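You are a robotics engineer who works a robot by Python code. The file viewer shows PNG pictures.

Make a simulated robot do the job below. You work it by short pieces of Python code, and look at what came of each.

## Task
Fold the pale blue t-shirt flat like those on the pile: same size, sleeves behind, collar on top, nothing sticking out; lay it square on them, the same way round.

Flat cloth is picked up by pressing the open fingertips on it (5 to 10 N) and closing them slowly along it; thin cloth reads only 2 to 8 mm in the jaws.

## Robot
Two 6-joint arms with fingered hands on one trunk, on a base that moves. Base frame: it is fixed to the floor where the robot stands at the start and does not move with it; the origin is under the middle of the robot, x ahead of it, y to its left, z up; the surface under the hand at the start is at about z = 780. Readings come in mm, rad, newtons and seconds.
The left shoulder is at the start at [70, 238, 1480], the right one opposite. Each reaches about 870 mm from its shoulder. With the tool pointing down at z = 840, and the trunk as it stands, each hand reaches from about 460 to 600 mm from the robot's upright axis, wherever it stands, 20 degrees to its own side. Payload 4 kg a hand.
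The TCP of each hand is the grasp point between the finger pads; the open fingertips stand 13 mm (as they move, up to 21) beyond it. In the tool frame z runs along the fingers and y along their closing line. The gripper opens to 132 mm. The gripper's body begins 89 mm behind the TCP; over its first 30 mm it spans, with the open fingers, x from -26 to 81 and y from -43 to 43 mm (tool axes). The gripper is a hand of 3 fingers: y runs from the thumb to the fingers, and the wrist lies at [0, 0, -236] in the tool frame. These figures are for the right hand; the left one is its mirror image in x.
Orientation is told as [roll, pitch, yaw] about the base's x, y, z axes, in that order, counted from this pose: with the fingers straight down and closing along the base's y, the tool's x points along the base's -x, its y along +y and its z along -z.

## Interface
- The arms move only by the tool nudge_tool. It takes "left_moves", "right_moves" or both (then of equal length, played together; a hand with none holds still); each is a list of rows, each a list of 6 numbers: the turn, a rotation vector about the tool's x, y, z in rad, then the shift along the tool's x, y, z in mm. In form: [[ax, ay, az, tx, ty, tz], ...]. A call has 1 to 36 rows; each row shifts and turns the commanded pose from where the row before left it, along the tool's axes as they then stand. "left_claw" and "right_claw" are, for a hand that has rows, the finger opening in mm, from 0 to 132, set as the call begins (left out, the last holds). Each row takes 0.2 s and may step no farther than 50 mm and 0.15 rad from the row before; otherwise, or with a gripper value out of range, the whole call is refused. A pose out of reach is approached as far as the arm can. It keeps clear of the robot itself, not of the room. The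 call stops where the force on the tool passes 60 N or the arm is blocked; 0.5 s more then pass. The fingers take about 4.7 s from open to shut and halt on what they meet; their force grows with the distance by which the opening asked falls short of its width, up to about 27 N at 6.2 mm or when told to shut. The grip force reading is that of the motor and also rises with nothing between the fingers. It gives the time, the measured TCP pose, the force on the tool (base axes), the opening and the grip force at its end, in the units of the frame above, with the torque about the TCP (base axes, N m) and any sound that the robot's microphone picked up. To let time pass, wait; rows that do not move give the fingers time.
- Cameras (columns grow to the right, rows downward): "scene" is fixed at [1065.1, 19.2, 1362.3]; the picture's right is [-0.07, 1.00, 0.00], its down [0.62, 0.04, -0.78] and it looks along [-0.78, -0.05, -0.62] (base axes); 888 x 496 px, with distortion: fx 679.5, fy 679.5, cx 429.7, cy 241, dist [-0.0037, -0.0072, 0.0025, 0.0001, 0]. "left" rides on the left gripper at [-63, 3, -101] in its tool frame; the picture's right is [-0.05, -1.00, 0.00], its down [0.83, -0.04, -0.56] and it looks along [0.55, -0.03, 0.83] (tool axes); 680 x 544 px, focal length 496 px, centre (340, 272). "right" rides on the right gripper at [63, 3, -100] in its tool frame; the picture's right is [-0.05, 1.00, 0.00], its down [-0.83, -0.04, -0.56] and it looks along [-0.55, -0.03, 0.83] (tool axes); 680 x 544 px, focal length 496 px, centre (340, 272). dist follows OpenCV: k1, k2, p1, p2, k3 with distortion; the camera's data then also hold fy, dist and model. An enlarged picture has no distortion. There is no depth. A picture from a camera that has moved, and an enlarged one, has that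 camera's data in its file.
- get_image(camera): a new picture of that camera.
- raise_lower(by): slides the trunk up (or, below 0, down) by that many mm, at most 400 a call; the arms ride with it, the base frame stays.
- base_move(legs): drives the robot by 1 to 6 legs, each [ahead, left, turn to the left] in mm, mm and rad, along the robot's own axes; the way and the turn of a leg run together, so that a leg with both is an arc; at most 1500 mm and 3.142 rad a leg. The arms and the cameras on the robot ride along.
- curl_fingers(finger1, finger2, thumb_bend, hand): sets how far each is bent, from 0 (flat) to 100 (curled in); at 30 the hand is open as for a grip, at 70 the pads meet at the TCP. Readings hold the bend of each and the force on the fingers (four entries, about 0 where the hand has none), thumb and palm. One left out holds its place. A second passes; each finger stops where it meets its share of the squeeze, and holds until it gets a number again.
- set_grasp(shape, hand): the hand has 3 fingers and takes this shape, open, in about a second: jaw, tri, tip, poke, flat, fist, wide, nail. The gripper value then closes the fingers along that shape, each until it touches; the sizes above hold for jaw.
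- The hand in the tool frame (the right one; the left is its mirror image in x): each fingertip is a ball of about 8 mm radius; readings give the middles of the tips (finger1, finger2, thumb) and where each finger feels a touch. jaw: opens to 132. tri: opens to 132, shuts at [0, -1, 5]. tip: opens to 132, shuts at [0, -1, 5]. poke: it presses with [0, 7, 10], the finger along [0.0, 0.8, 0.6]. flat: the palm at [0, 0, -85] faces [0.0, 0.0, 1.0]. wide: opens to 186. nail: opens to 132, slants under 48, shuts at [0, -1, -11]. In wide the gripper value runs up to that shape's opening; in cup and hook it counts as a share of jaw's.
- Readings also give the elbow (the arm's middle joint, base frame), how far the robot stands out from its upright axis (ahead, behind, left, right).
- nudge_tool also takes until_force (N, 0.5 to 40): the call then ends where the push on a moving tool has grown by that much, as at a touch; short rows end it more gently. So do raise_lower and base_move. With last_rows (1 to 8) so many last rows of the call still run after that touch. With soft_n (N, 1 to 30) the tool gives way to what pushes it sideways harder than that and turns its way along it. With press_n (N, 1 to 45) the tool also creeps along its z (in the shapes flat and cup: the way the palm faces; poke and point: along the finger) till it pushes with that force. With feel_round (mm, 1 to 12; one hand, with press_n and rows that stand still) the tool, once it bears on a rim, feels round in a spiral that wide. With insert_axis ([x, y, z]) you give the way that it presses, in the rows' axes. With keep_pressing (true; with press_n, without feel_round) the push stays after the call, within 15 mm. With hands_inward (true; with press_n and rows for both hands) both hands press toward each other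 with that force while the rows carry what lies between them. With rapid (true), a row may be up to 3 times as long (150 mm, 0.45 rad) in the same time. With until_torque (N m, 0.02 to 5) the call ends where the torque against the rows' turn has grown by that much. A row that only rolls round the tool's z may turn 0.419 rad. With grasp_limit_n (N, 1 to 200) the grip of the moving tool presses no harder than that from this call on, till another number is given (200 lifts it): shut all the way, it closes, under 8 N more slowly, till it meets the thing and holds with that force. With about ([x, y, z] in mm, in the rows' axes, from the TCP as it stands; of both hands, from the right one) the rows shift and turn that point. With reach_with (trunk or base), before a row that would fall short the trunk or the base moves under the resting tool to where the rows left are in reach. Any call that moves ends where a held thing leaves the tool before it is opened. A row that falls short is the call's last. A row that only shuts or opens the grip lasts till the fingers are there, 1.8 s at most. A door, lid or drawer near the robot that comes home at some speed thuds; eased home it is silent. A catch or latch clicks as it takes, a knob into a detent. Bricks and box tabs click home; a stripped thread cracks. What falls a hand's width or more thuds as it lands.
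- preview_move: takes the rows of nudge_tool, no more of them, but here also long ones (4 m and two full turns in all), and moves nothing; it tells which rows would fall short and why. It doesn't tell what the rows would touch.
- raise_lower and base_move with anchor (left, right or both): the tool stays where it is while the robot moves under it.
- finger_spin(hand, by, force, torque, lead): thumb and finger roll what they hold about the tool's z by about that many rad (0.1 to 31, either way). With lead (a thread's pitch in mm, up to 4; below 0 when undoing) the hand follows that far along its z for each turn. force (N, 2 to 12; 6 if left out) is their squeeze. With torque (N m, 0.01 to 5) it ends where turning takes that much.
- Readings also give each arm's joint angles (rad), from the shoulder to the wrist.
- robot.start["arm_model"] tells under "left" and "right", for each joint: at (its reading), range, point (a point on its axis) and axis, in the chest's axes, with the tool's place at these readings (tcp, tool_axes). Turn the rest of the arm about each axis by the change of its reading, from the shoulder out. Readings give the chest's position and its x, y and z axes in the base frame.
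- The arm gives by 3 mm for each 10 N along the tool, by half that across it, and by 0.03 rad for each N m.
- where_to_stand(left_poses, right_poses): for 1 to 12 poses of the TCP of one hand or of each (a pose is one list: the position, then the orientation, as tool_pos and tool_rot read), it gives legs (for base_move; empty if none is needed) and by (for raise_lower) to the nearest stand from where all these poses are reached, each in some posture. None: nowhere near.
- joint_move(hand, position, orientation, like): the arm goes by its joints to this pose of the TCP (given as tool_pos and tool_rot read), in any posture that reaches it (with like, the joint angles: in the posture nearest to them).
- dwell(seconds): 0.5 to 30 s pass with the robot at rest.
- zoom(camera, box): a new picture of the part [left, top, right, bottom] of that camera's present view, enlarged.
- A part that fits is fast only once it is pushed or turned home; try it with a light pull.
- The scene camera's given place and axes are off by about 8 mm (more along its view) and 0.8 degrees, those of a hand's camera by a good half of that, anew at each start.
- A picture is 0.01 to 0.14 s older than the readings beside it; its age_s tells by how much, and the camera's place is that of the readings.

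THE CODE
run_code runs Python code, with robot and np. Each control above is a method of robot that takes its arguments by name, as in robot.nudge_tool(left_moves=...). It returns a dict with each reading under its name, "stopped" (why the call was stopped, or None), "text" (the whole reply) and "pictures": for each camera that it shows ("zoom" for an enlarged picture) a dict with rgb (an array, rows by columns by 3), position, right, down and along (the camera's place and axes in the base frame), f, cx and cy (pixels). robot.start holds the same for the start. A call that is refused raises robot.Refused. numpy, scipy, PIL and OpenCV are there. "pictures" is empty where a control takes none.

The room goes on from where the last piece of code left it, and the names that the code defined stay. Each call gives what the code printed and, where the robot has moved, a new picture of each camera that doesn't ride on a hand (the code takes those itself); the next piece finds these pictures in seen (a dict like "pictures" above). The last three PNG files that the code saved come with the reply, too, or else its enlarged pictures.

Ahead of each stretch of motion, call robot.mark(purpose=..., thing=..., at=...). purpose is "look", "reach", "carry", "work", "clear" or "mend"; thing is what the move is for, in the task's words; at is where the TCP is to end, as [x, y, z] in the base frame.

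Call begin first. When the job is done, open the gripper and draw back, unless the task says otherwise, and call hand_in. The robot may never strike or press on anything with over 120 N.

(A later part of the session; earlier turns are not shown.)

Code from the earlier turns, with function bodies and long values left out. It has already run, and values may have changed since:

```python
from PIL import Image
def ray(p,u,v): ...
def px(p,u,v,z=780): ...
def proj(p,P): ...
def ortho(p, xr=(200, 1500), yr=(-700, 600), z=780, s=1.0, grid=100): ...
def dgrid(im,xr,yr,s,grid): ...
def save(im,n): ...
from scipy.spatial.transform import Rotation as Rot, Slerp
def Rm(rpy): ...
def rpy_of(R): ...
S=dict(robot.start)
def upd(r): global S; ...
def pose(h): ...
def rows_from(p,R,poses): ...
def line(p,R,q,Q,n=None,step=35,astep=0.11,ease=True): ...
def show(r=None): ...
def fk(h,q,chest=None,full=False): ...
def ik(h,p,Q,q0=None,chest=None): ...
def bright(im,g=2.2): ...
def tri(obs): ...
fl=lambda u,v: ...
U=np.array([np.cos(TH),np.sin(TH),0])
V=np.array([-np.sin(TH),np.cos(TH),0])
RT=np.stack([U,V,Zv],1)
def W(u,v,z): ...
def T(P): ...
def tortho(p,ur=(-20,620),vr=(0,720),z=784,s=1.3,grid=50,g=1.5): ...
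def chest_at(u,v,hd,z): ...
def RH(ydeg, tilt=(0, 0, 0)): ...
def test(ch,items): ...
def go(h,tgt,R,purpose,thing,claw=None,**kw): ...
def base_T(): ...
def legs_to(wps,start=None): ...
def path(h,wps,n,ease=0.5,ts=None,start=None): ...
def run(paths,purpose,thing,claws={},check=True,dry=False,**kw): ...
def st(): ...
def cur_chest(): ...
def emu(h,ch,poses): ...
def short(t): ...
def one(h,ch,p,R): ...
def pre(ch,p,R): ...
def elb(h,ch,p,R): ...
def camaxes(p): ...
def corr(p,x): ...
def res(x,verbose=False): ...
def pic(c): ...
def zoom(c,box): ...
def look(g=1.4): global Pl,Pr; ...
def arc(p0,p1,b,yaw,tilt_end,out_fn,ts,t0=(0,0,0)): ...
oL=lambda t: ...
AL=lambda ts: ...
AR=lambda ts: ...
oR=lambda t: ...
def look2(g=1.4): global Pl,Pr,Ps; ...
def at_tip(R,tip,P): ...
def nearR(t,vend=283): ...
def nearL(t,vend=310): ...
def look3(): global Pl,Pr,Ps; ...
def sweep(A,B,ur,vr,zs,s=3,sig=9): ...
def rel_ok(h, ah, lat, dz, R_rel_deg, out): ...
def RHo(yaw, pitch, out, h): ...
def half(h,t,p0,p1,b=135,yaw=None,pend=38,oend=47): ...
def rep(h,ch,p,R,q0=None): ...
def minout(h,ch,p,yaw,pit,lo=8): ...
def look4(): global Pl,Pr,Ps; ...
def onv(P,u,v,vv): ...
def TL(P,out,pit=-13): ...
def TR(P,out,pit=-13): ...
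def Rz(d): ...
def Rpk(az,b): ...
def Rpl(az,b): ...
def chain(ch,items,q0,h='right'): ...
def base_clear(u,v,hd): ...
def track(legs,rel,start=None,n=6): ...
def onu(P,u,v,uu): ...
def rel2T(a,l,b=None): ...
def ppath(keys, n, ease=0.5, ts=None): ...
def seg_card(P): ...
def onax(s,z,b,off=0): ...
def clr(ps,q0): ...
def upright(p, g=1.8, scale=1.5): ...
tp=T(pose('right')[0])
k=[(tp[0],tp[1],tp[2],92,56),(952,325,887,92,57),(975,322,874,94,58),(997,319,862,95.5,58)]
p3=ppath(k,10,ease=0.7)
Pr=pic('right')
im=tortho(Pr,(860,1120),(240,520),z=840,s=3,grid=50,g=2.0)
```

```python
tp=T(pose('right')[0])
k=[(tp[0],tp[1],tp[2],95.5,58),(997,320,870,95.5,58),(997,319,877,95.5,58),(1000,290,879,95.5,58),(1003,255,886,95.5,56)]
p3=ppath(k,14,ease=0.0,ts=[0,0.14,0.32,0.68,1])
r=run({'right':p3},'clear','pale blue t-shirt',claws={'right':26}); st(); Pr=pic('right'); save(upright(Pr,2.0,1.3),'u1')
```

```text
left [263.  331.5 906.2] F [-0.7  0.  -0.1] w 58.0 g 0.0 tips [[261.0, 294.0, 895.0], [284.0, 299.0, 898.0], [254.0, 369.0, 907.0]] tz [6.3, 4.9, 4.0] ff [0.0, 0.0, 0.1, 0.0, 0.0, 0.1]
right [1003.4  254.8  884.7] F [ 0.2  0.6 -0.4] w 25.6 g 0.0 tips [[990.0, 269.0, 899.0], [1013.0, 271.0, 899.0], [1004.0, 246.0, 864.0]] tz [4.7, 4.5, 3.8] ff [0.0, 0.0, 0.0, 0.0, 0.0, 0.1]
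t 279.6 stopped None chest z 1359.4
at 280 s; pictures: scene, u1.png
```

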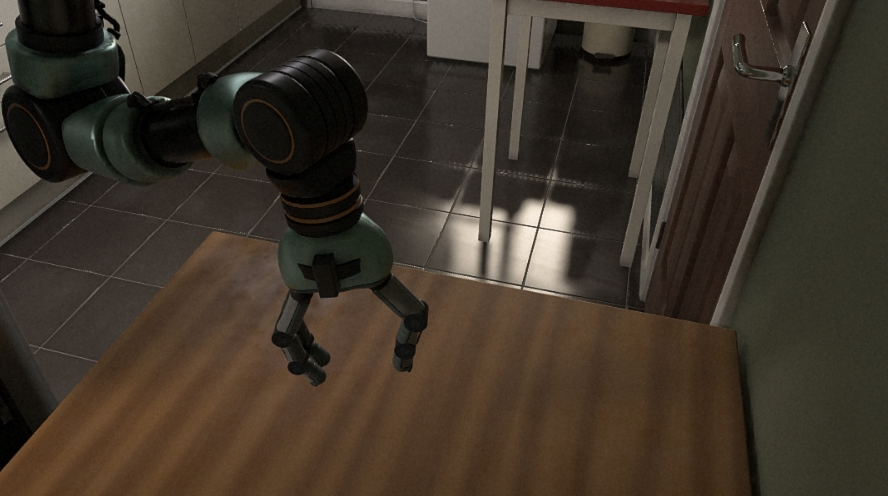

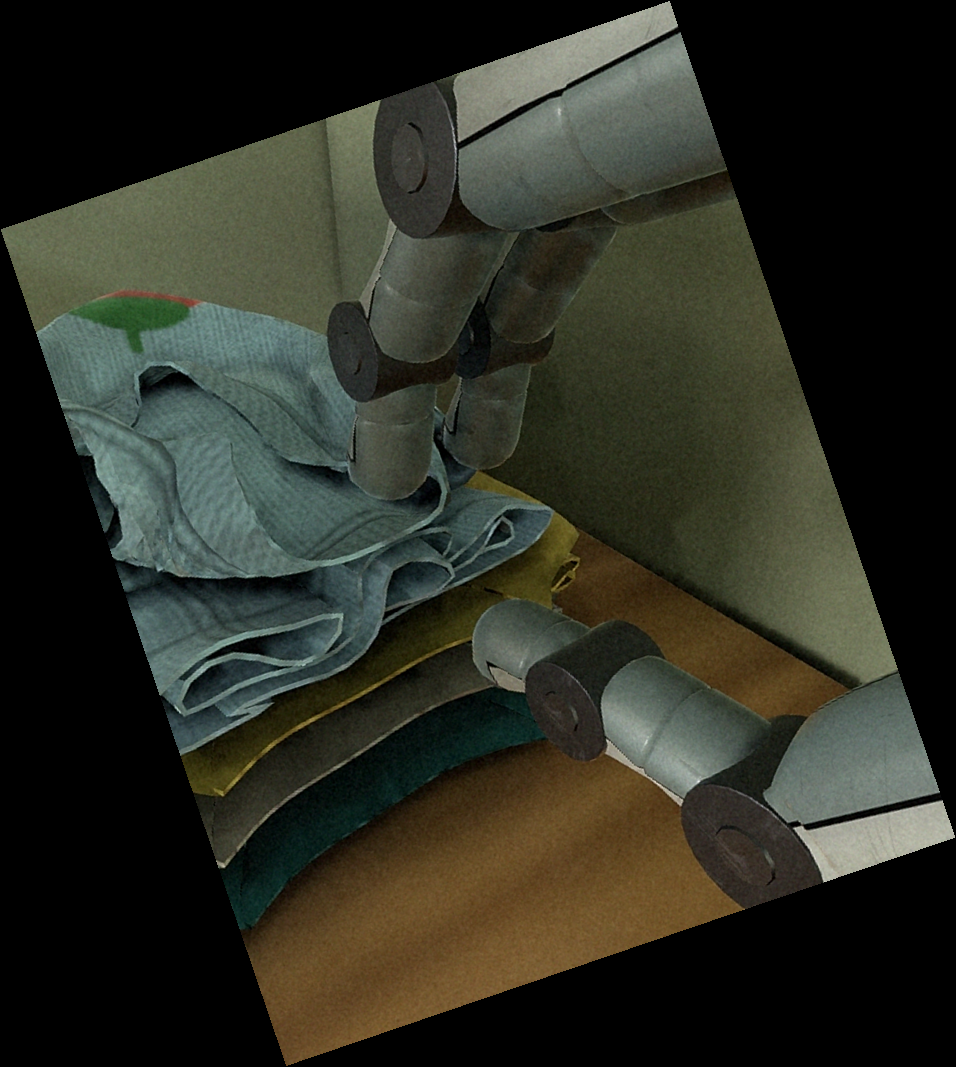

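```python
PrD=Pr
pp,RR=pose('right')
camoff=RR.T@(np.array(Pr['position'])-pp); camax=RR.T@np.array([Pr['right'],Pr['down'],Pr['along']]).T
def fake(p,R):
    d=dict(Pr); d['position']=p+R@camoff; A=R@camax; d['right'],d['down'],d['along']=A[:,0],A[:,1],A[:,2]; return d
def Rv(deg): return Rot.from_rotvec(np.radians(deg)*V).as_matrix()
def Ru(deg): return Rot.from_rotvec(np.radians(deg)*U).as_matrix()
corn=[(908,288,850),(1087,300,850),(1064,505,850),(893,495,850),(988,393,900)]
for P,b,tl in [((950,345,1030),18,14),((955,350,1020),15,18),((960,345,1030),18,20)]:
    R=Rv(tl)@Rpl(95.5,b); f=fake(W(*P),R)
    print(P,b,tl,'z',(RT.T@R[:,2]).round(2),'cam',T(f['position']).round(),[tuple(np.round(proj(f,W(*c))).astype(int).tolist()) for c in corn])
    clr([(W(*P),R)],S['right_joint angles'])
```

```text
(950, 345, 1030) 18 14 z [-0.26  0.31 -0.92] cam [ 907.  311. 1144.] [(123, 108), (191, 399), (471, 317), (472, 71), (349, 256)]
[ 950.  345. 1030.] e 0.0 m 0.25 card 212.0 el [ 832.   23. 1169.] wr [1011.  272. 1246.] [ 0.66  0.6   1.18  0.89 -1.76 -0.53]
(955, 350, 1020) 15 18 z [-0.32  0.26 -0.91] cam [ 920.  321. 1138.] [(133, 119), (196, 420), (492, 340), (489, 83), (359, 270)]
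[ 955.  350. 1020.] e 0.0 m 0.22 card 215.0 el [ 830.   49. 1186.] wr [1031.  289. 1235.] [ 0.77  0.56  0.98  0.84 -1.79 -0.61]
(960, 345, 1030) 18 20 z [-0.35  0.31 -0.88] cam [ 929.  311. 1147.] [(126, 126), (194, 422), (479, 333), (466, 87), (351, 264)]
[ 960.  345. 1030.] e 0.0 m 0.24 card 221.0 el [ 838.   36. 1187.] wr [1043.  272. 1239.] [ 0.75  0.61  1.    0.94 -1.77 -0.6 ]
at 280 s; pictures: none, as the robot has not moved
```

```python
Rview=Rv(20)@Rpl(95.5,18)
ps=path('right',[(W(995,262,935),Rv(4)@Rpl(95.5,46)),(W(975,300,1005),Rv(12)@Rpl(95.5,30)),(W(960,345,1030),Rview)],13,ease=0.6)
r=run({'right':ps},'look','pale blue t-shirt',claws={'right':112}); st(); Pr=pic('right'); save(bright(Pr['rgb'],2.0),'r1')
im=tortho(Pr,(850,1130),(240,540),z=855,s=3,grid=50,g=2.0); save(im,'o1')
```

```text
left [262.9 331.3 906.2] F [-1.1 -0.1  0.1] w 58.0 g 0.0 tips [[261.0, 294.0, 895.0], [284.0, 299.0, 898.0], [254.0, 369.0, 907.0]] tz [6.3, 4.9, 4.0] ff [0.0, 0.0, 0.1, 0.0, 0.1, 0.0]
right [ 961.3  344.5 1030.4] F [-0.   0.2  0.1] w 110.9 g 0.0 tips [[950.0, 406.0, 1051.0], [972.0, 408.0, 1042.0], [958.0, 284.0, 1005.0]] tz [4.5, 5.2, 4.5] ff [0.0, 0.0, 0.1, 0.0, 0.1, 0.0]
t 282.9 stopped None chest z 1359.4
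at 283 s; pictures: scene, r1.png, o1.png
```

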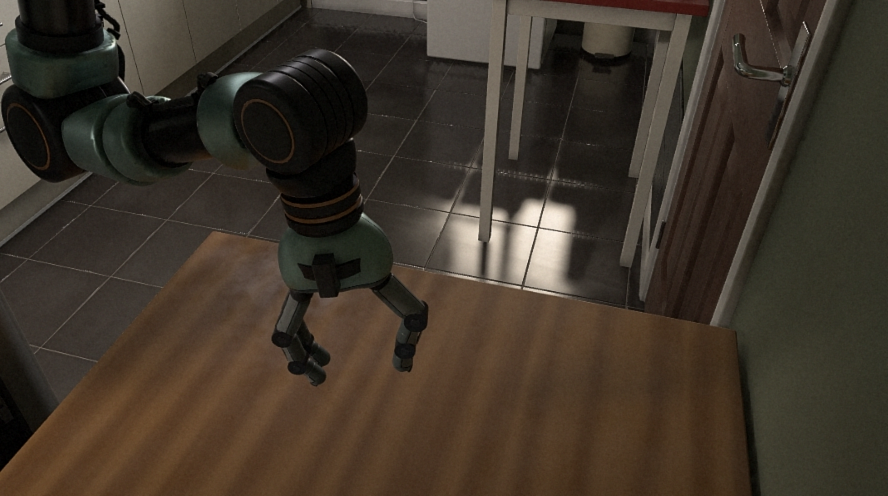

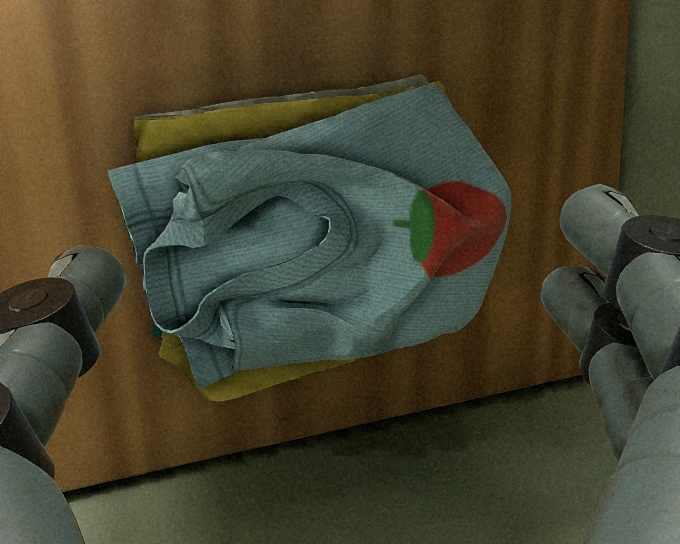

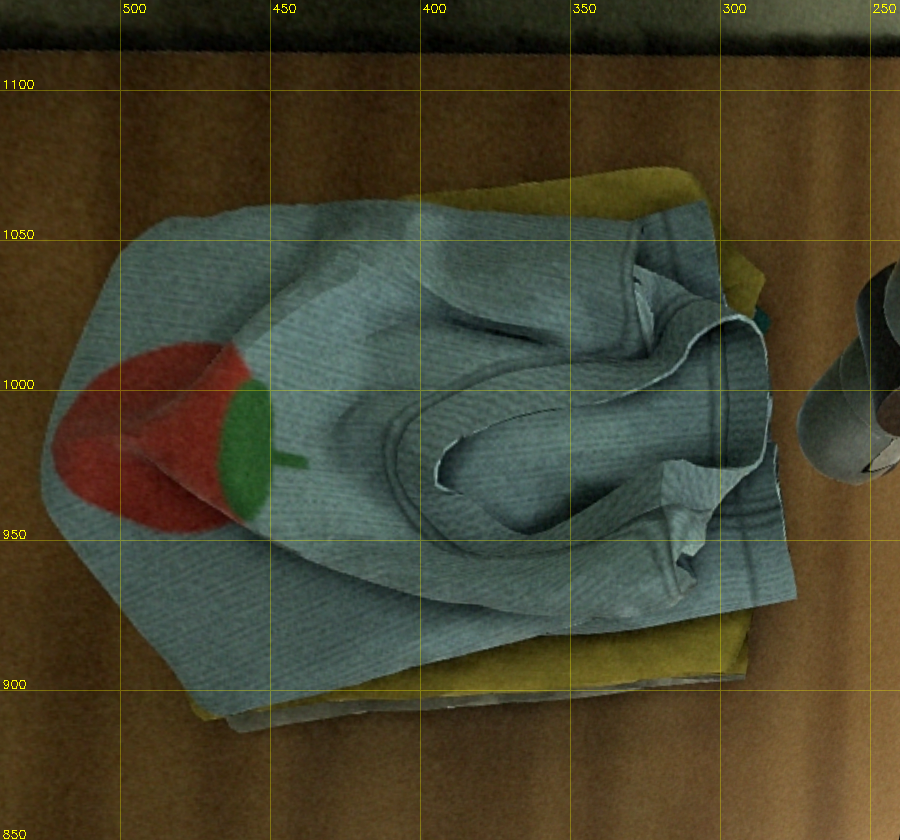

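```python
PrE=Pr
z1=zoom('right',[90,60,530,412]); save(bright(z1['rgb'],2.0),'z1')
z2=zoom('right',[100,110,320,286]); save(bright(z2['rgb'],2.2),'z2')
z3=zoom('right',[130,240,350,416]); save(bright(z3['rgb'],2.2),'z3')
```

```text
at 283 s; pictures: z1.png, z2.png, z3.png
```

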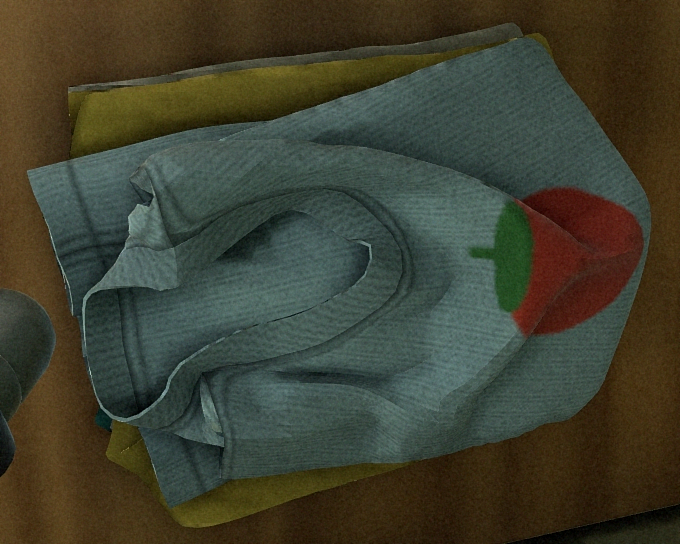

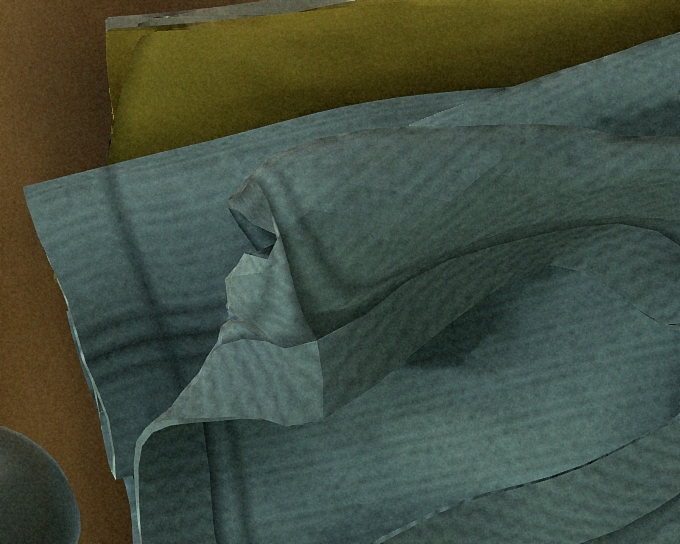

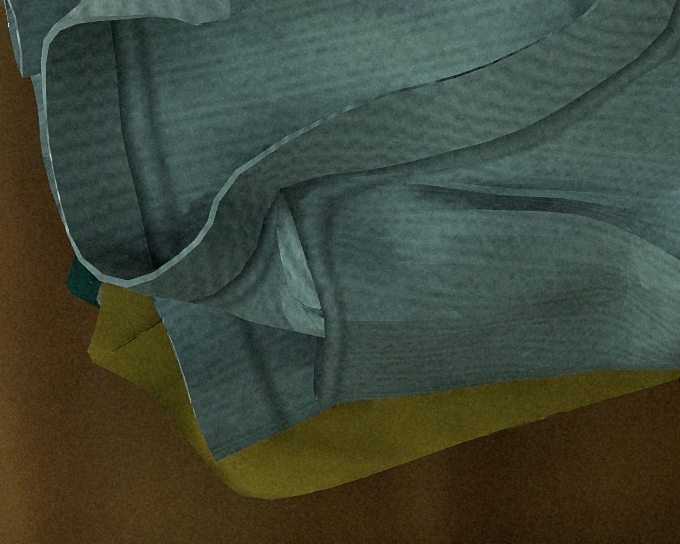

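```python
save(np.array(Image.fromarray(bright(PrD['rgb'],2.0)).resize((1360,1088),Image.BICUBIC)),'d1')
save(np.array(Image.fromarray(bright(PrE['rgb'],2.0)).resize((1360,1088),Image.BICUBIC)),'e1')
```

```text
at 283 s; pictures: d1.png, e1.png
```

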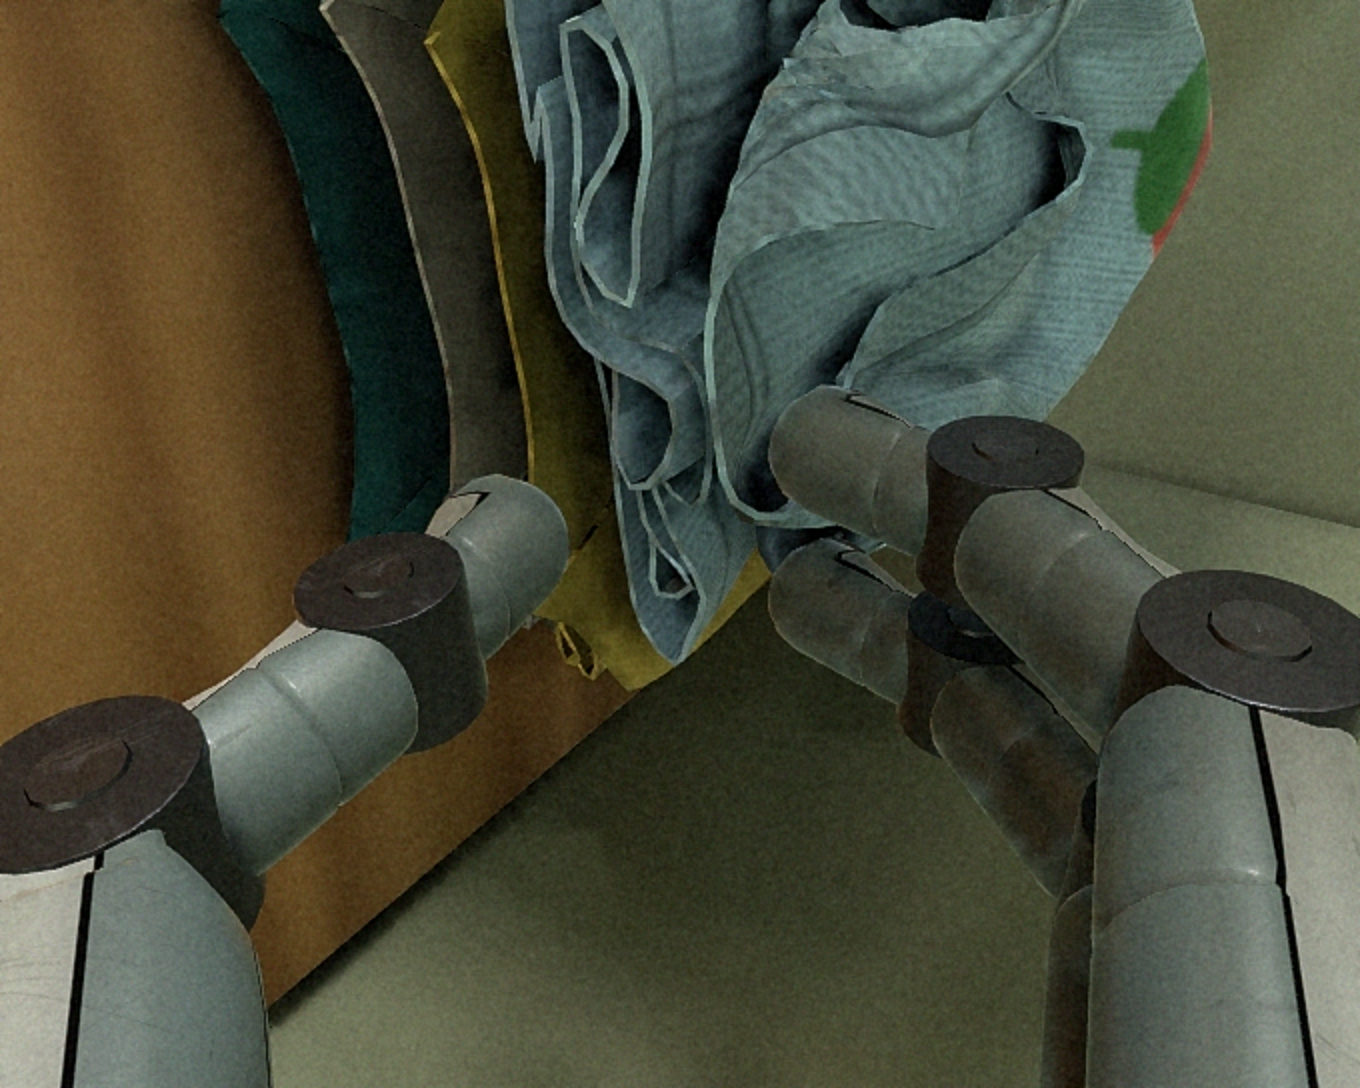

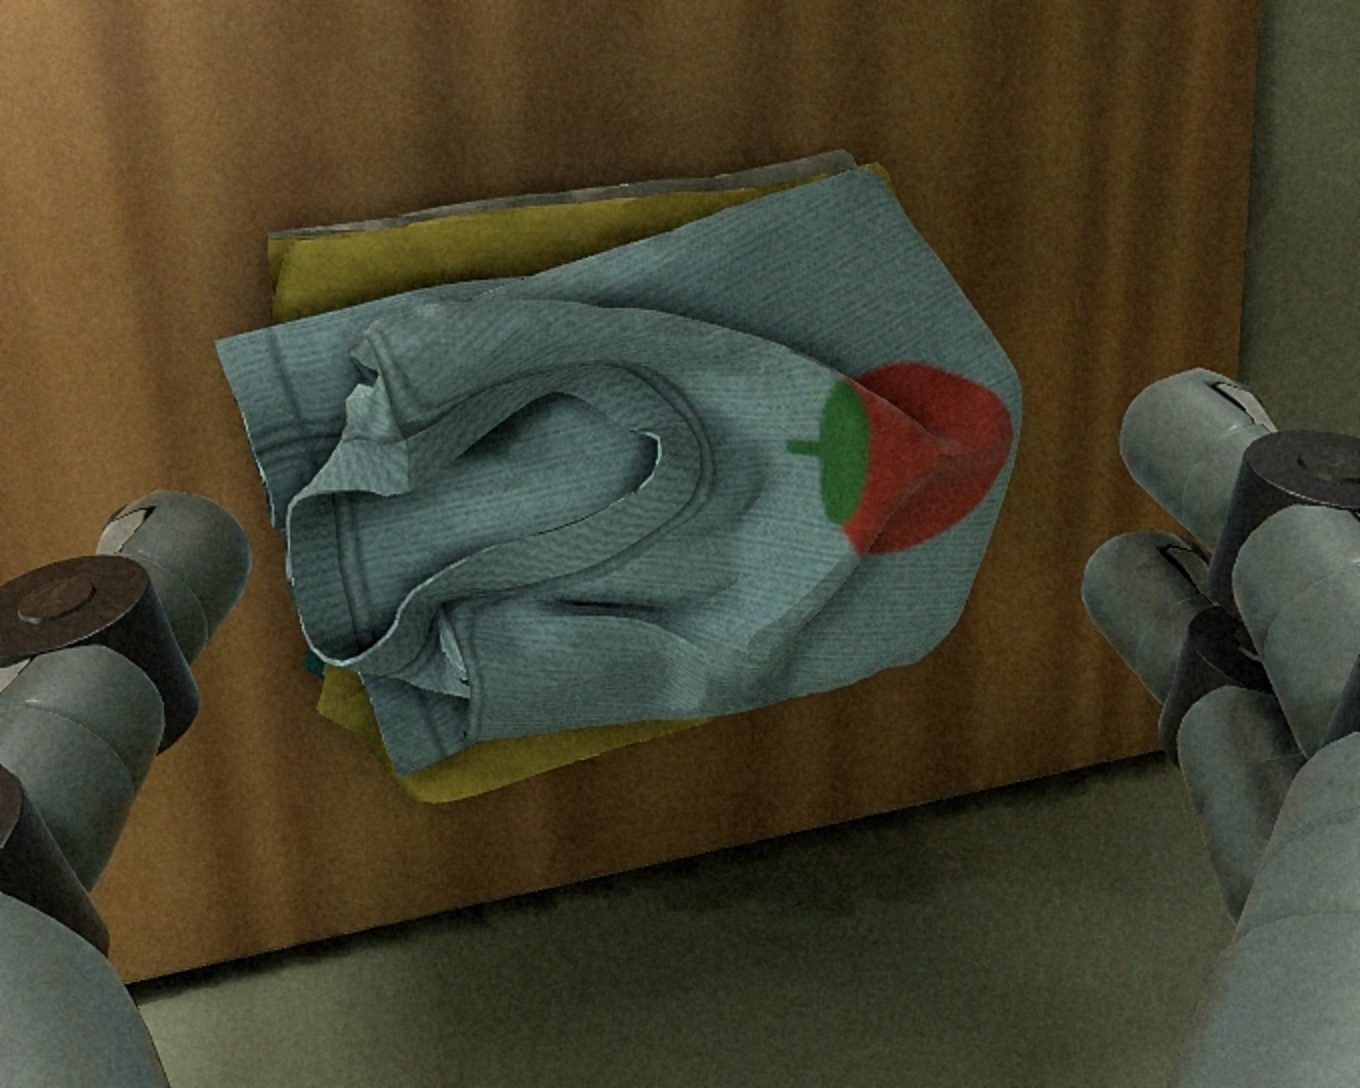

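```python
M={'stem tip':((1113,139),(787,446)),'neck V':((1083,124),(659,436)),'far hem corner':((680,661),(402,777)),'near collar seam':((935,228),(409,491)),'green far':((1150,235),(838,524)),'near hem flap end':((630,305),(277,527)),'collar far bend':((765,522),(345,665)),'yellow far peak':((565,570),(319,710)),'near shoulder seam at collar':((970,130),(408,440))}
for k,(a,b) in M.items():
    X,e=tri([(PrD,a[0]/2,a[1]/2),(PrE,b[0]/2,b[1]/2)]); print(k,T(X).round(),np.round(e,1))
for k,(x,y) in {'near shoulder corner':(355,350),'near sh. top':(375,322),'far sh corner':(468,738),'far sh mid':(468,690),'far sh inner':(440,605),'near hem':(217,342),'fold tip':(1020,400),'fold near':(868,168),'fold far':(925,655)}.items():
    print(k,[T(px(PrE,x/2,y/2,z)).round() for z in (845,865,885)])
```

```text
stem tip [970. 421. 893.] [0.5 0.4]
neck V [963. 384. 895.] [0.7 0.4]
far hem corner [1065.  306.  853.] [0.2 0.2]
near collar seam [972. 318. 891.] [3.3 1.9]
green far [992. 431. 904.] [0.5 0.4]
near hem flap end [982. 283. 858.] [0.7 0.4]
collar far bend [1019.  296.  876.] [1.1 0.7]
yellow far peak [1040.  286.  840.] [8.4 5.4]
near shoulder seam at collar [958. 319. 894.] [1.7 0.9]
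near shoulder corner [array([936., 310., 845.]), array([936., 310., 865.]), array([935., 310., 885.])]
near sh. top [array([929., 316., 845.]), array([929., 316., 865.]), array([929., 315., 885.])]
far sh corner [array([1059.,  328.,  845.]), array([1051.,  326.,  865.]), array([1042.,  325.,  885.])]
far sh mid [array([1043.,  329.,  845.]), array([1036.,  328.,  865.]), array([1029.,  327.,  885.])]
far sh inner [array([1014.,  324.,  845.]), array([1009.,  323.,  865.]), array([1003.,  322.,  885.])]
near hem [array([931., 274., 845.]), array([931., 276., 865.]), array([931., 279., 885.])]
fold tip [array([970., 533., 845.]), array([968., 519., 865.]), array([965., 504., 885.])]
fold near [array([891., 475., 845.]), array([893., 464., 865.]), array([896., 453., 885.])]
fold far [array([1060.,  494.,  845.]), array([1052.,  482.,  865.]), array([1043.,  470.,  885.])]
at 283 s; pictures: none, as the robot has not moved
```

```python
Rsp=Rpl(185.5,0)
print(np.round(RT.T@Rsp,2))
ps=path('right',[(W(975,338,1000),Rv(8)@Rpl(145,8)),(W(986,335,950),Rsp)],14,ease=0.6)
clr(ps[1::3]+[ps[-1]]+[(W(990,320,865),Rsp)],S['right_joint angles'])
r=run({'right':ps},'reach','pale blue t-shirt',claws={'right':70}); st(); Pr=pic('right'); PrF=Pr
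save(np.array(Image.fromarray(bright(Pr['rgb'],2.0)).resize((1360,1088),Image.BICUBIC)),'f1')
```

```text
[[ 0.1 -1.   0. ]
 [-1.  -0.1  0. ]
 [ 0.   0.  -1. ]]
[ 963.  343. 1028.] e 0.0 m 0.21 card 224.0 el [ 838.   47. 1193.] wr [1047.  280. 1239.] [ 0.79  0.59  0.94  0.89 -1.8  -0.77]
[ 969.  340. 1016.] e 0.0 m 0.17 card 227.0 el [ 832.   69. 1205.] wr [1045.  301. 1237.] [ 0.87  0.54  0.83  0.72 -1.83 -1.19]
[976. 338. 996.] e 0.0 m 0.19 card 227.0 el [ 821.   85. 1207.] wr [1030.  323. 1226.] [ 0.9   0.49  0.77  0.52 -1.82 -1.68]
[982. 336. 970.] e 0.0 m 0.25 card 204.0 el [ 807.   87. 1189.] wr [1004.  334. 1205.] [ 0.84  0.44  0.82  0.37 -1.76 -2.06]
[986. 335. 950.] e 0.0 m 0.3 card 188.0 el [ 797.   81. 1173.] wr [ 986.  335. 1186.] [ 0.78  0.41  0.88  0.29 -1.7  -2.28]
[986. 335. 950.] e 0.0 m 0.3 card 188.0 el [ 797.   81. 1173.] wr [ 986.  335. 1186.] [ 0.78  0.41  0.88  0.29 -1.7  -2.28]
[990. 320. 865.] e 0.0 m 0.56 card 168.0 el [ 792.   82. 1168.] wr [ 990.  320. 1101.] [ 0.77  0.4   0.63  0.28 -1.45 -2.33]
Traceback (most recent call last):
  File "code129", line 5, in <module>
    r=run({'right':ps},'reach','pale blue t-shirt',claws={'right':70}); st(); Pr=pic('right'); PrF=Pr
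  File "code19", line 25, in run
    return upd(robot.nudge_tool(**a,**kw))
               ~~~~~~~~~~~~~~~~^^^^^^^^^^
Refused: row 6 steps farther than a row can; nothing moved
at 283 s; pictures: scene
```

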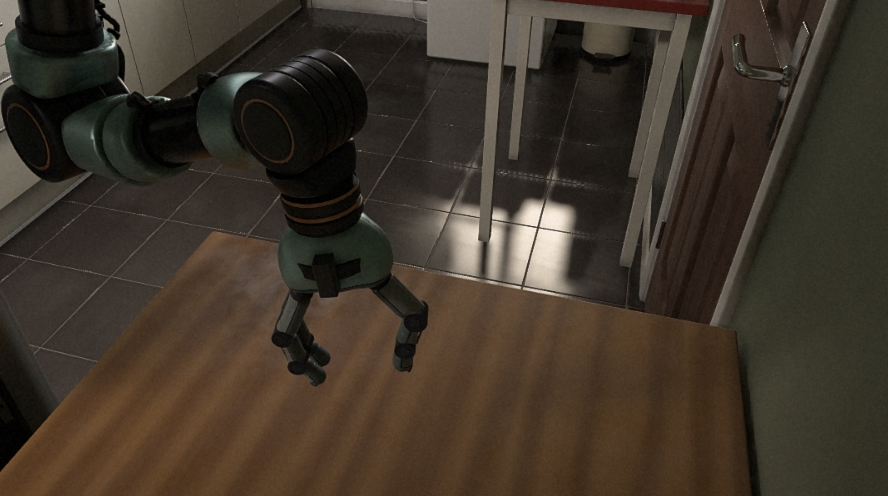

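```python
ps=path('right',[(W(975,338,1000),Rv(8)@Rpl(145,8)),(W(986,335,950),Rsp)],16,ease=0.5)
r=run({'right':ps},'reach','pale blue t-shirt',claws={'right':70}); st(); Pr=pic('right'); PrF=Pr
save(np.array(Image.fromarray(bright(Pr['rgb'],2.0)).resize((1360,1088),Image.BICUBIC)),'f1')
```

```text
left [262.8 331.6 906.1] F [-0.1  0.1  0. ] w 58.0 g 0.1 tips [[261.0, 294.0, 895.0], [284.0, 299.0, 898.0], [254.0, 369.0, 907.0]] tz [6.3, 4.9, 4.0] ff [0.1, 0.0, 0.1, 0.1, 0.0, 0.0]
right [985.9 335.  949.6] F [-0.4  0.3 -0.1] w 69.5 g 0.0 tips [[945.0, 319.0, 945.0], [942.0, 343.0, 945.0], [1030.0, 339.0, 946.0]] tz [4.9, 5.0, 3.7] ff [0.0, 0.0, 0.0, 0.0, 0.0, 0.1]
t 286.7 stopped None chest z 1359.4
at 287 s; pictures: scene, f1.png
```

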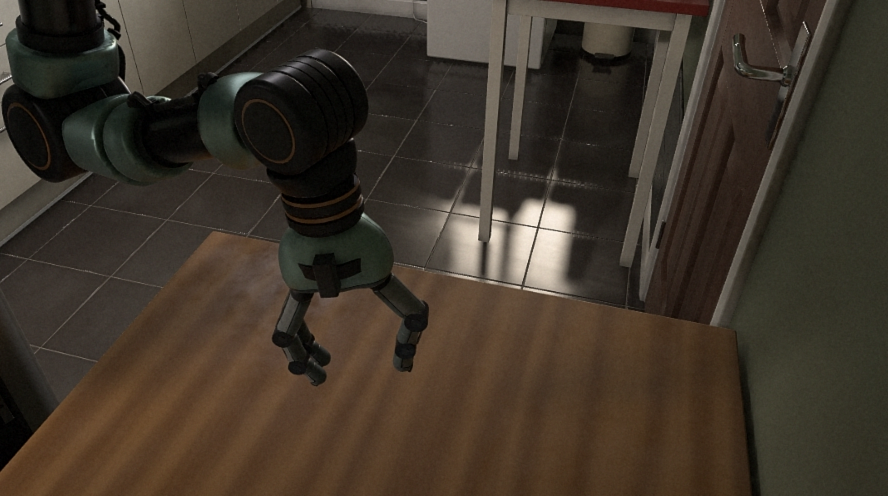

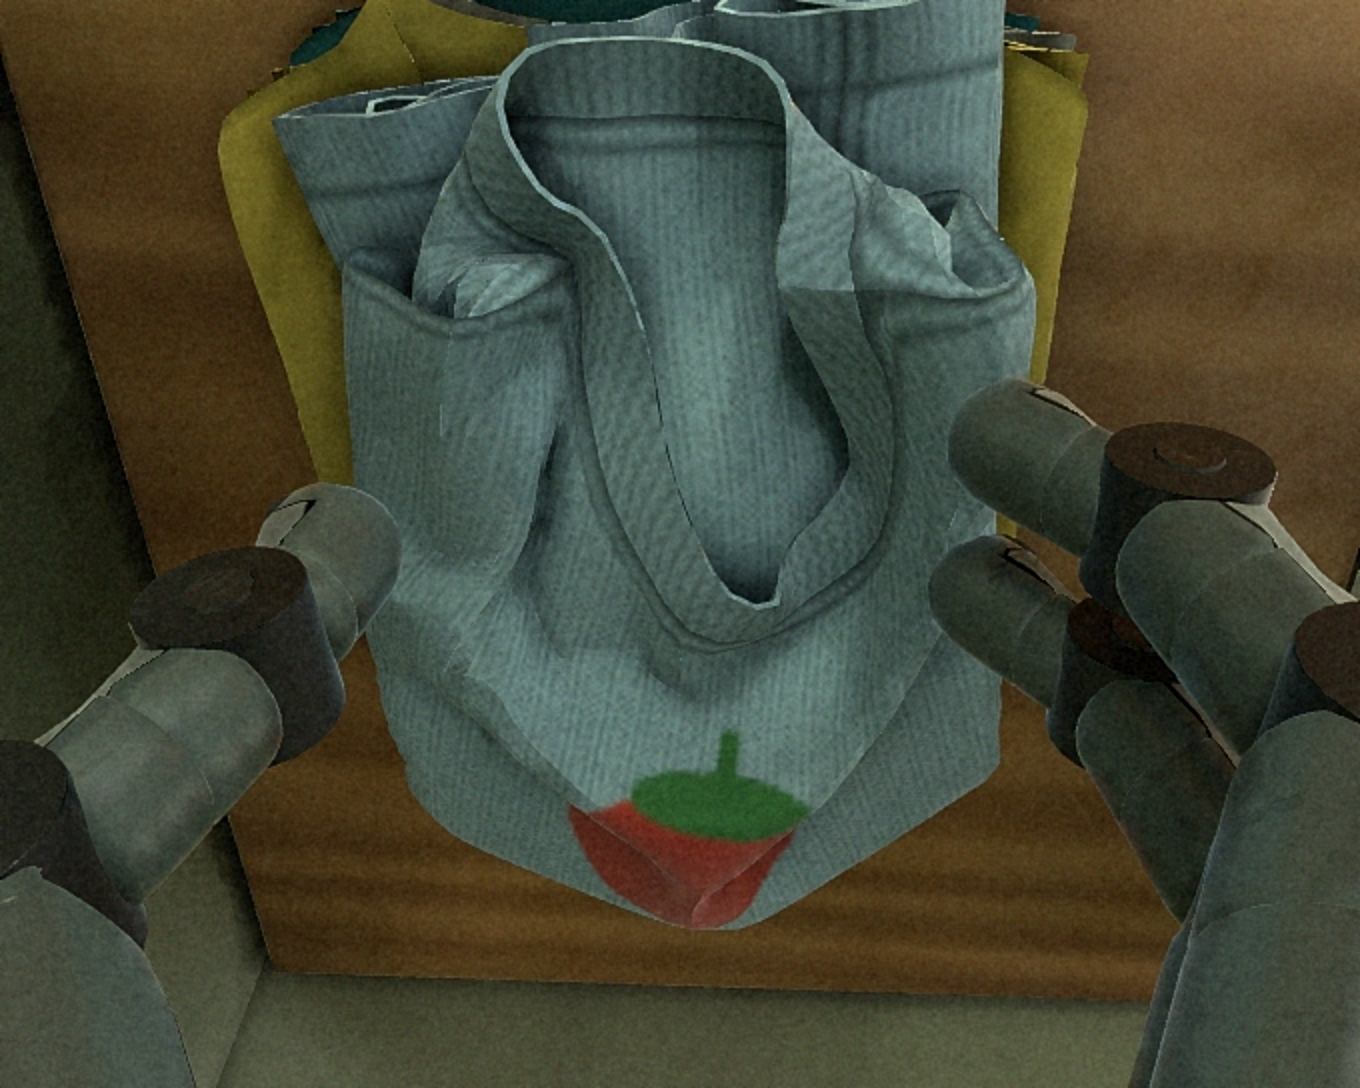

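```python
M={'near seam outer':((1025,268),(374,325)),'near seam collar':((853,292),(408,440)),'near collar inner':((778,288),(409,491)),'far seam outer':((345,262),(468,738)),'far seam mid':((455,320),(468,680)),'far seam inner':((572,262),(440,603)),'V':((775,603),(659,436)),'stem':((730,733),(787,446)),'far hem':((275,119),(402,777)),'far pleat end':((560,430),(558,603)),'red apex':((697,920),(950,452)),'near lower corner':((958,192),(352,350))}
for k,(a,b) in M.items():
    X,e=tri([(PrF,a[0]/2,a[1]/2),(PrE,b[0]/2,b[1]/2)]); print(k,T(X).round(),np.round(e,1))
```

```text
near seam outer [929. 315. 894.] [1.2 0.8]
near seam collar [957. 319. 896.] [0.6 0.4]
near collar inner [970. 318. 898.] [0.4 0.3]
far seam outer [1047.  326.  873.] [0.3 0.2]
far seam mid [1022.  327.  896.] [1.8 1.1]
far seam inner [1005.  323.  876.] [0.2 0.1]
V [963. 383. 896.] [0.4 0.4]
stem [970. 420. 896.] [0. 0.]
far hem [1063.  306.  854.] [1.9 1.2]
far pleat end [1008.  354.  883.] [1.7 1.2]
red apex [974. 460. 914.] [1.7 1.4]
near lower corner [936. 309. 869.] [0.1 0.1]
at 287 s; pictures: none, as the robot has not moved
```

```python
ps=path('right',[(W(985,341,900),Rsp)],5,ease=0.6)
run({'right':ps},'reach','pale blue t-shirt')
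ps=path('right',[(W(988,334,891),Rsp),(W(991,327,882),Rsp),(W(993,322,875),Rsp)],8,ease=0.0)
r=run({'right':ps},'work','pale blue t-shirt',claws={'right':112}); st(); Pr=pic('right')
def big(p,g=2.0): return np.array(Image.fromarray(bright(p['rgb'],g)).resize((1360,1088),Image.BICUBIC))
save(big(Pr),'f1')
```

```text
left [262.7 331.7 906. ] F [-0.6 -0.2 -0.1] w 58.0 g 0.1 tips [[261.0, 294.0, 895.0], [284.0, 299.0, 898.0], [254.0, 369.0, 907.0]] tz [6.3, 4.9, 4.0] ff [0.0, 0.0, 0.0, 0.0, 0.0, 0.0]
right [992.7 321.8 874.9] F [-0.1  0.7  0. ] w 112.0 g 0.0 tips [[930.0, 304.0, 870.0], [927.0, 328.0, 870.0], [1058.0, 328.0, 871.0]] tz [4.9, 4.9, 3.9] ff [0.0, 0.1, 0.0, 0.1, 0.0, 0.0]
t 290.0 stopped None chest z 1359.4
at 290 s; pictures: scene, f1.png
```

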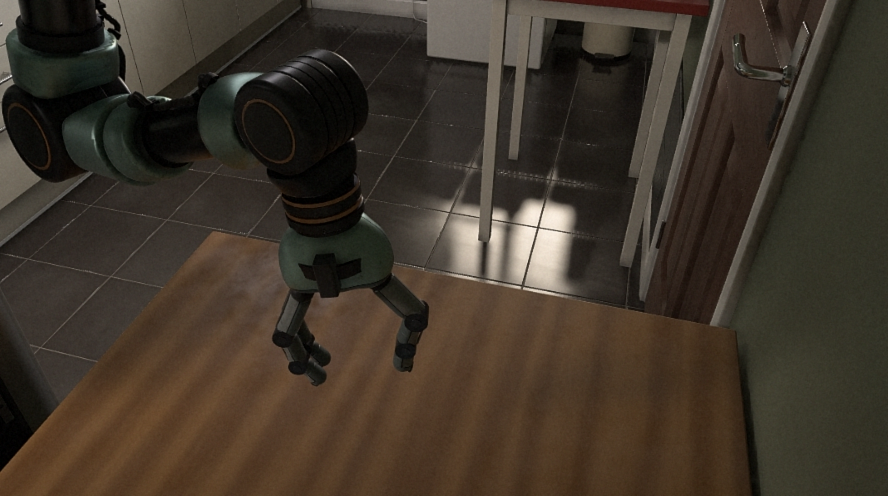

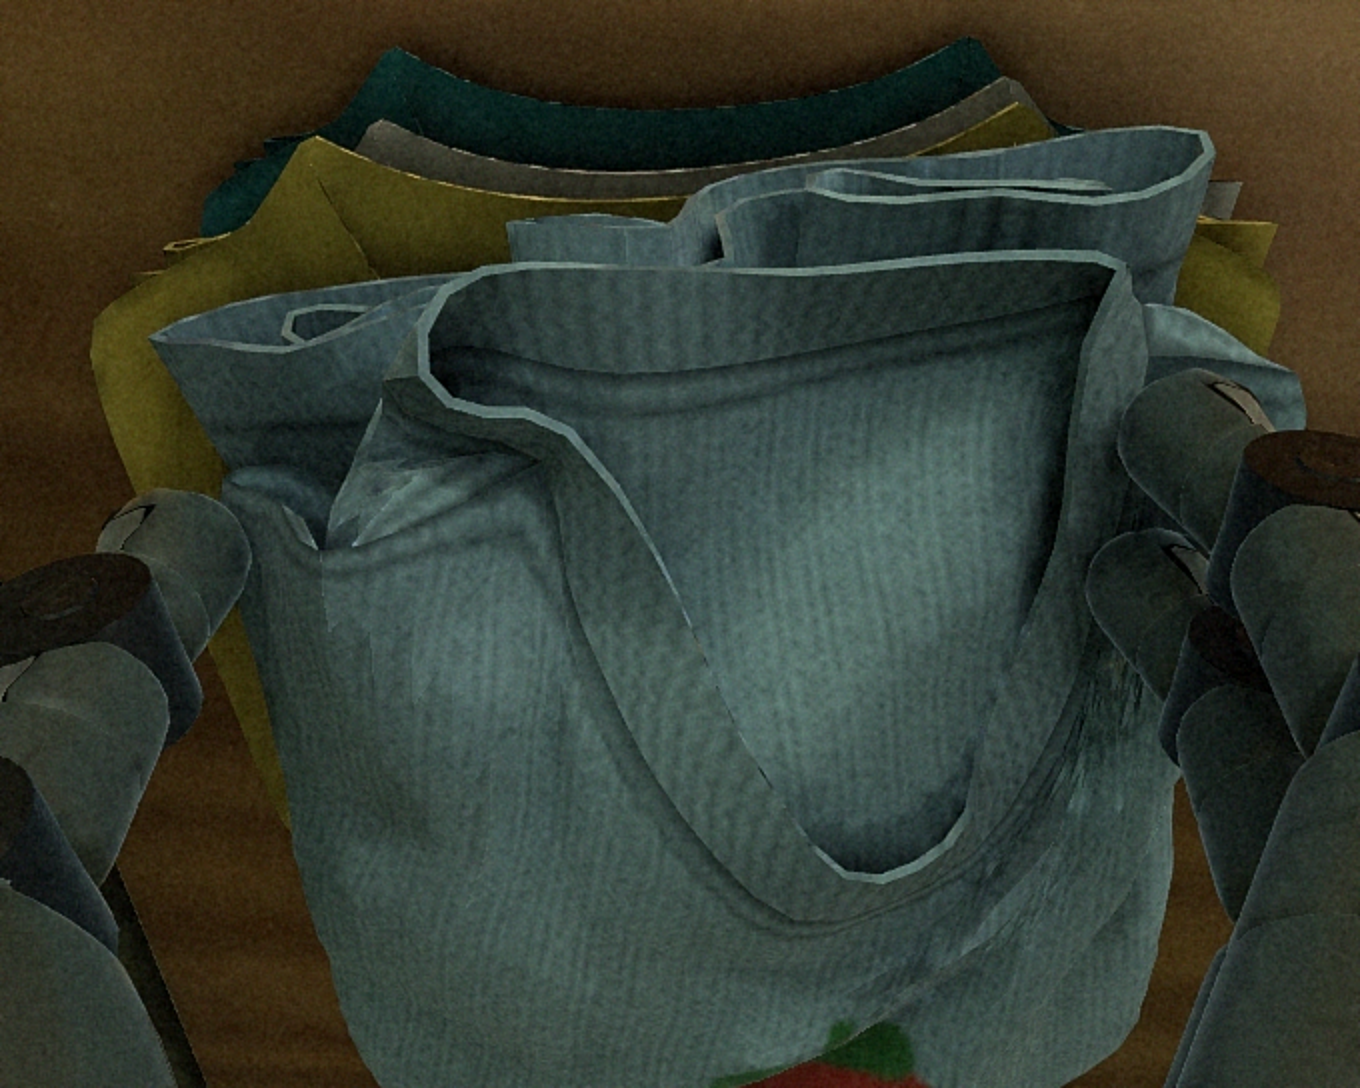

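```python
PrG=Pr
for k,(x,y) in {'near sh outer':(1305,420),'near sh top':(1165,305),'near peak':(1125,262),'near band mid':(1060,540),'V':(880,880),'far seam inner':(540,462),'far seam mid':(325,550),'far seam outer':(228,480),'far collar inner':(565,425),'far bend':(420,345),'near hem':(1212,140),'far hem':(152,338),'near side':(1172,780),'near fold':(1135,1020),'far side':(290,830),'back neck':(750,270)}.items():
    print(k,[T(px(Pr,x/2,y/2,z)).round() for z in (850,865,880,895)])
print(T(Pr['position']).round())
```

```text
near sh outer [array([902., 311., 850.]), array([912., 304., 865.]), array([923., 297., 880.]), array([934., 290., 895.])]
near sh top [array([927., 295., 850.]), array([935., 290., 865.]), array([943., 285., 880.]), array([951., 280., 895.])]
near peak [array([935., 290., 850.]), array([942., 285., 865.]), array([949., 281., 880.]), array([956., 276., 895.])]
near band mid [array([932., 334., 850.]), array([939., 324., 865.]), array([947., 314., 880.]), array([954., 305., 895.])]
V [array([946., 418., 850.]), array([952., 399., 865.]), array([958., 379., 880.]), array([964., 360., 895.])]
far seam inner [array([1013.,  324.,  850.]), array([1011.,  315.,  865.]), array([1009.,  307.,  880.]), array([1007.,  298.,  895.])]
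far seam mid [array([1047.,  341.,  850.]), array([1041.,  331.,  865.]), array([1035.,  320.,  880.]), array([1029.,  310.,  895.])]
far seam outer [array([1060.,  329.,  850.]), array([1052.,  320.,  865.]), array([1045.,  311.,  880.]), array([1037.,  302.,  895.])]
far collar inner [array([1009.,  317.,  850.]), array([1007.,  310.,  865.]), array([1006.,  302.,  880.]), array([1004.,  294.,  895.])]
far bend [array([1029.,  306.,  850.]), array([1025.,  299.,  865.]), array([1021.,  293.,  880.]), array([1017.,  287.,  895.])]
near hem [array([929., 274., 850.]), array([936., 271., 865.]), array([944., 269., 880.]), array([952., 266., 895.])]
far hem [array([1065.,  307.,  850.]), array([1057.,  300.,  865.]), array([1049.,  294.,  880.]), array([1041.,  287.,  895.])]
near side [array([896., 387., 850.]), array([908., 371., 865.]), array([919., 355., 880.]), array([931., 339., 895.])]
near fold [array([878., 467., 850.]), array([892., 442., 865.]), array([906., 416., 880.]), array([919., 391., 895.])]
far side [array([1064.,  408.,  850.]), array([1056.,  390.,  865.]), array([1048.,  372.,  880.]), array([1040.,  353.,  895.])]
back neck [array([984., 293., 850.]), array([985., 288., 865.]), array([987., 283., 880.]), array([988., 278., 895.])]
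[996. 250. 979.]
at 290 s; pictures: none, as the robot has not moved
```

```python
Ra=Rpl(192,0)
ps=path('right',[(W(989,322,900),Rsp),(W(982,322,912),Rpl(188,0)),(W(973,322,905),Ra),(W(972.5,321.5,870),Ra)],12,ease=0.0,ts=[0,0.17,0.36,0.7,1])
r=run({'right':ps},'reach','pale blue t-shirt',claws={'right':73}); st(); Pr=pic('right'); save(big(Pr),'f1')
```

```text
left [262.6 331.7 906. ] F [-0.5 -0.1  0.3] w 58.0 g 0.0 tips [[261.0, 294.0, 895.0], [284.0, 299.0, 898.0], [254.0, 369.0, 907.0]] tz [6.3, 4.9, 4.0] ff [0.0, 0.1, 0.0, 0.0, 0.0, 0.0]
right [972.7 321.7 869.1] F [0.1 0.5 0.1] w 72.7 g 0.0 tips [[931.0, 301.0, 864.0], [927.0, 325.0, 863.0], [1017.0, 331.0, 865.0]] tz [5.0, 5.6, 4.0] ff [0.0, 0.1, 0.0, 0.1, 0.0, 0.0]
t 293.7 stopped None chest z 1359.4
at 294 s; pictures: scene, f1.png
```

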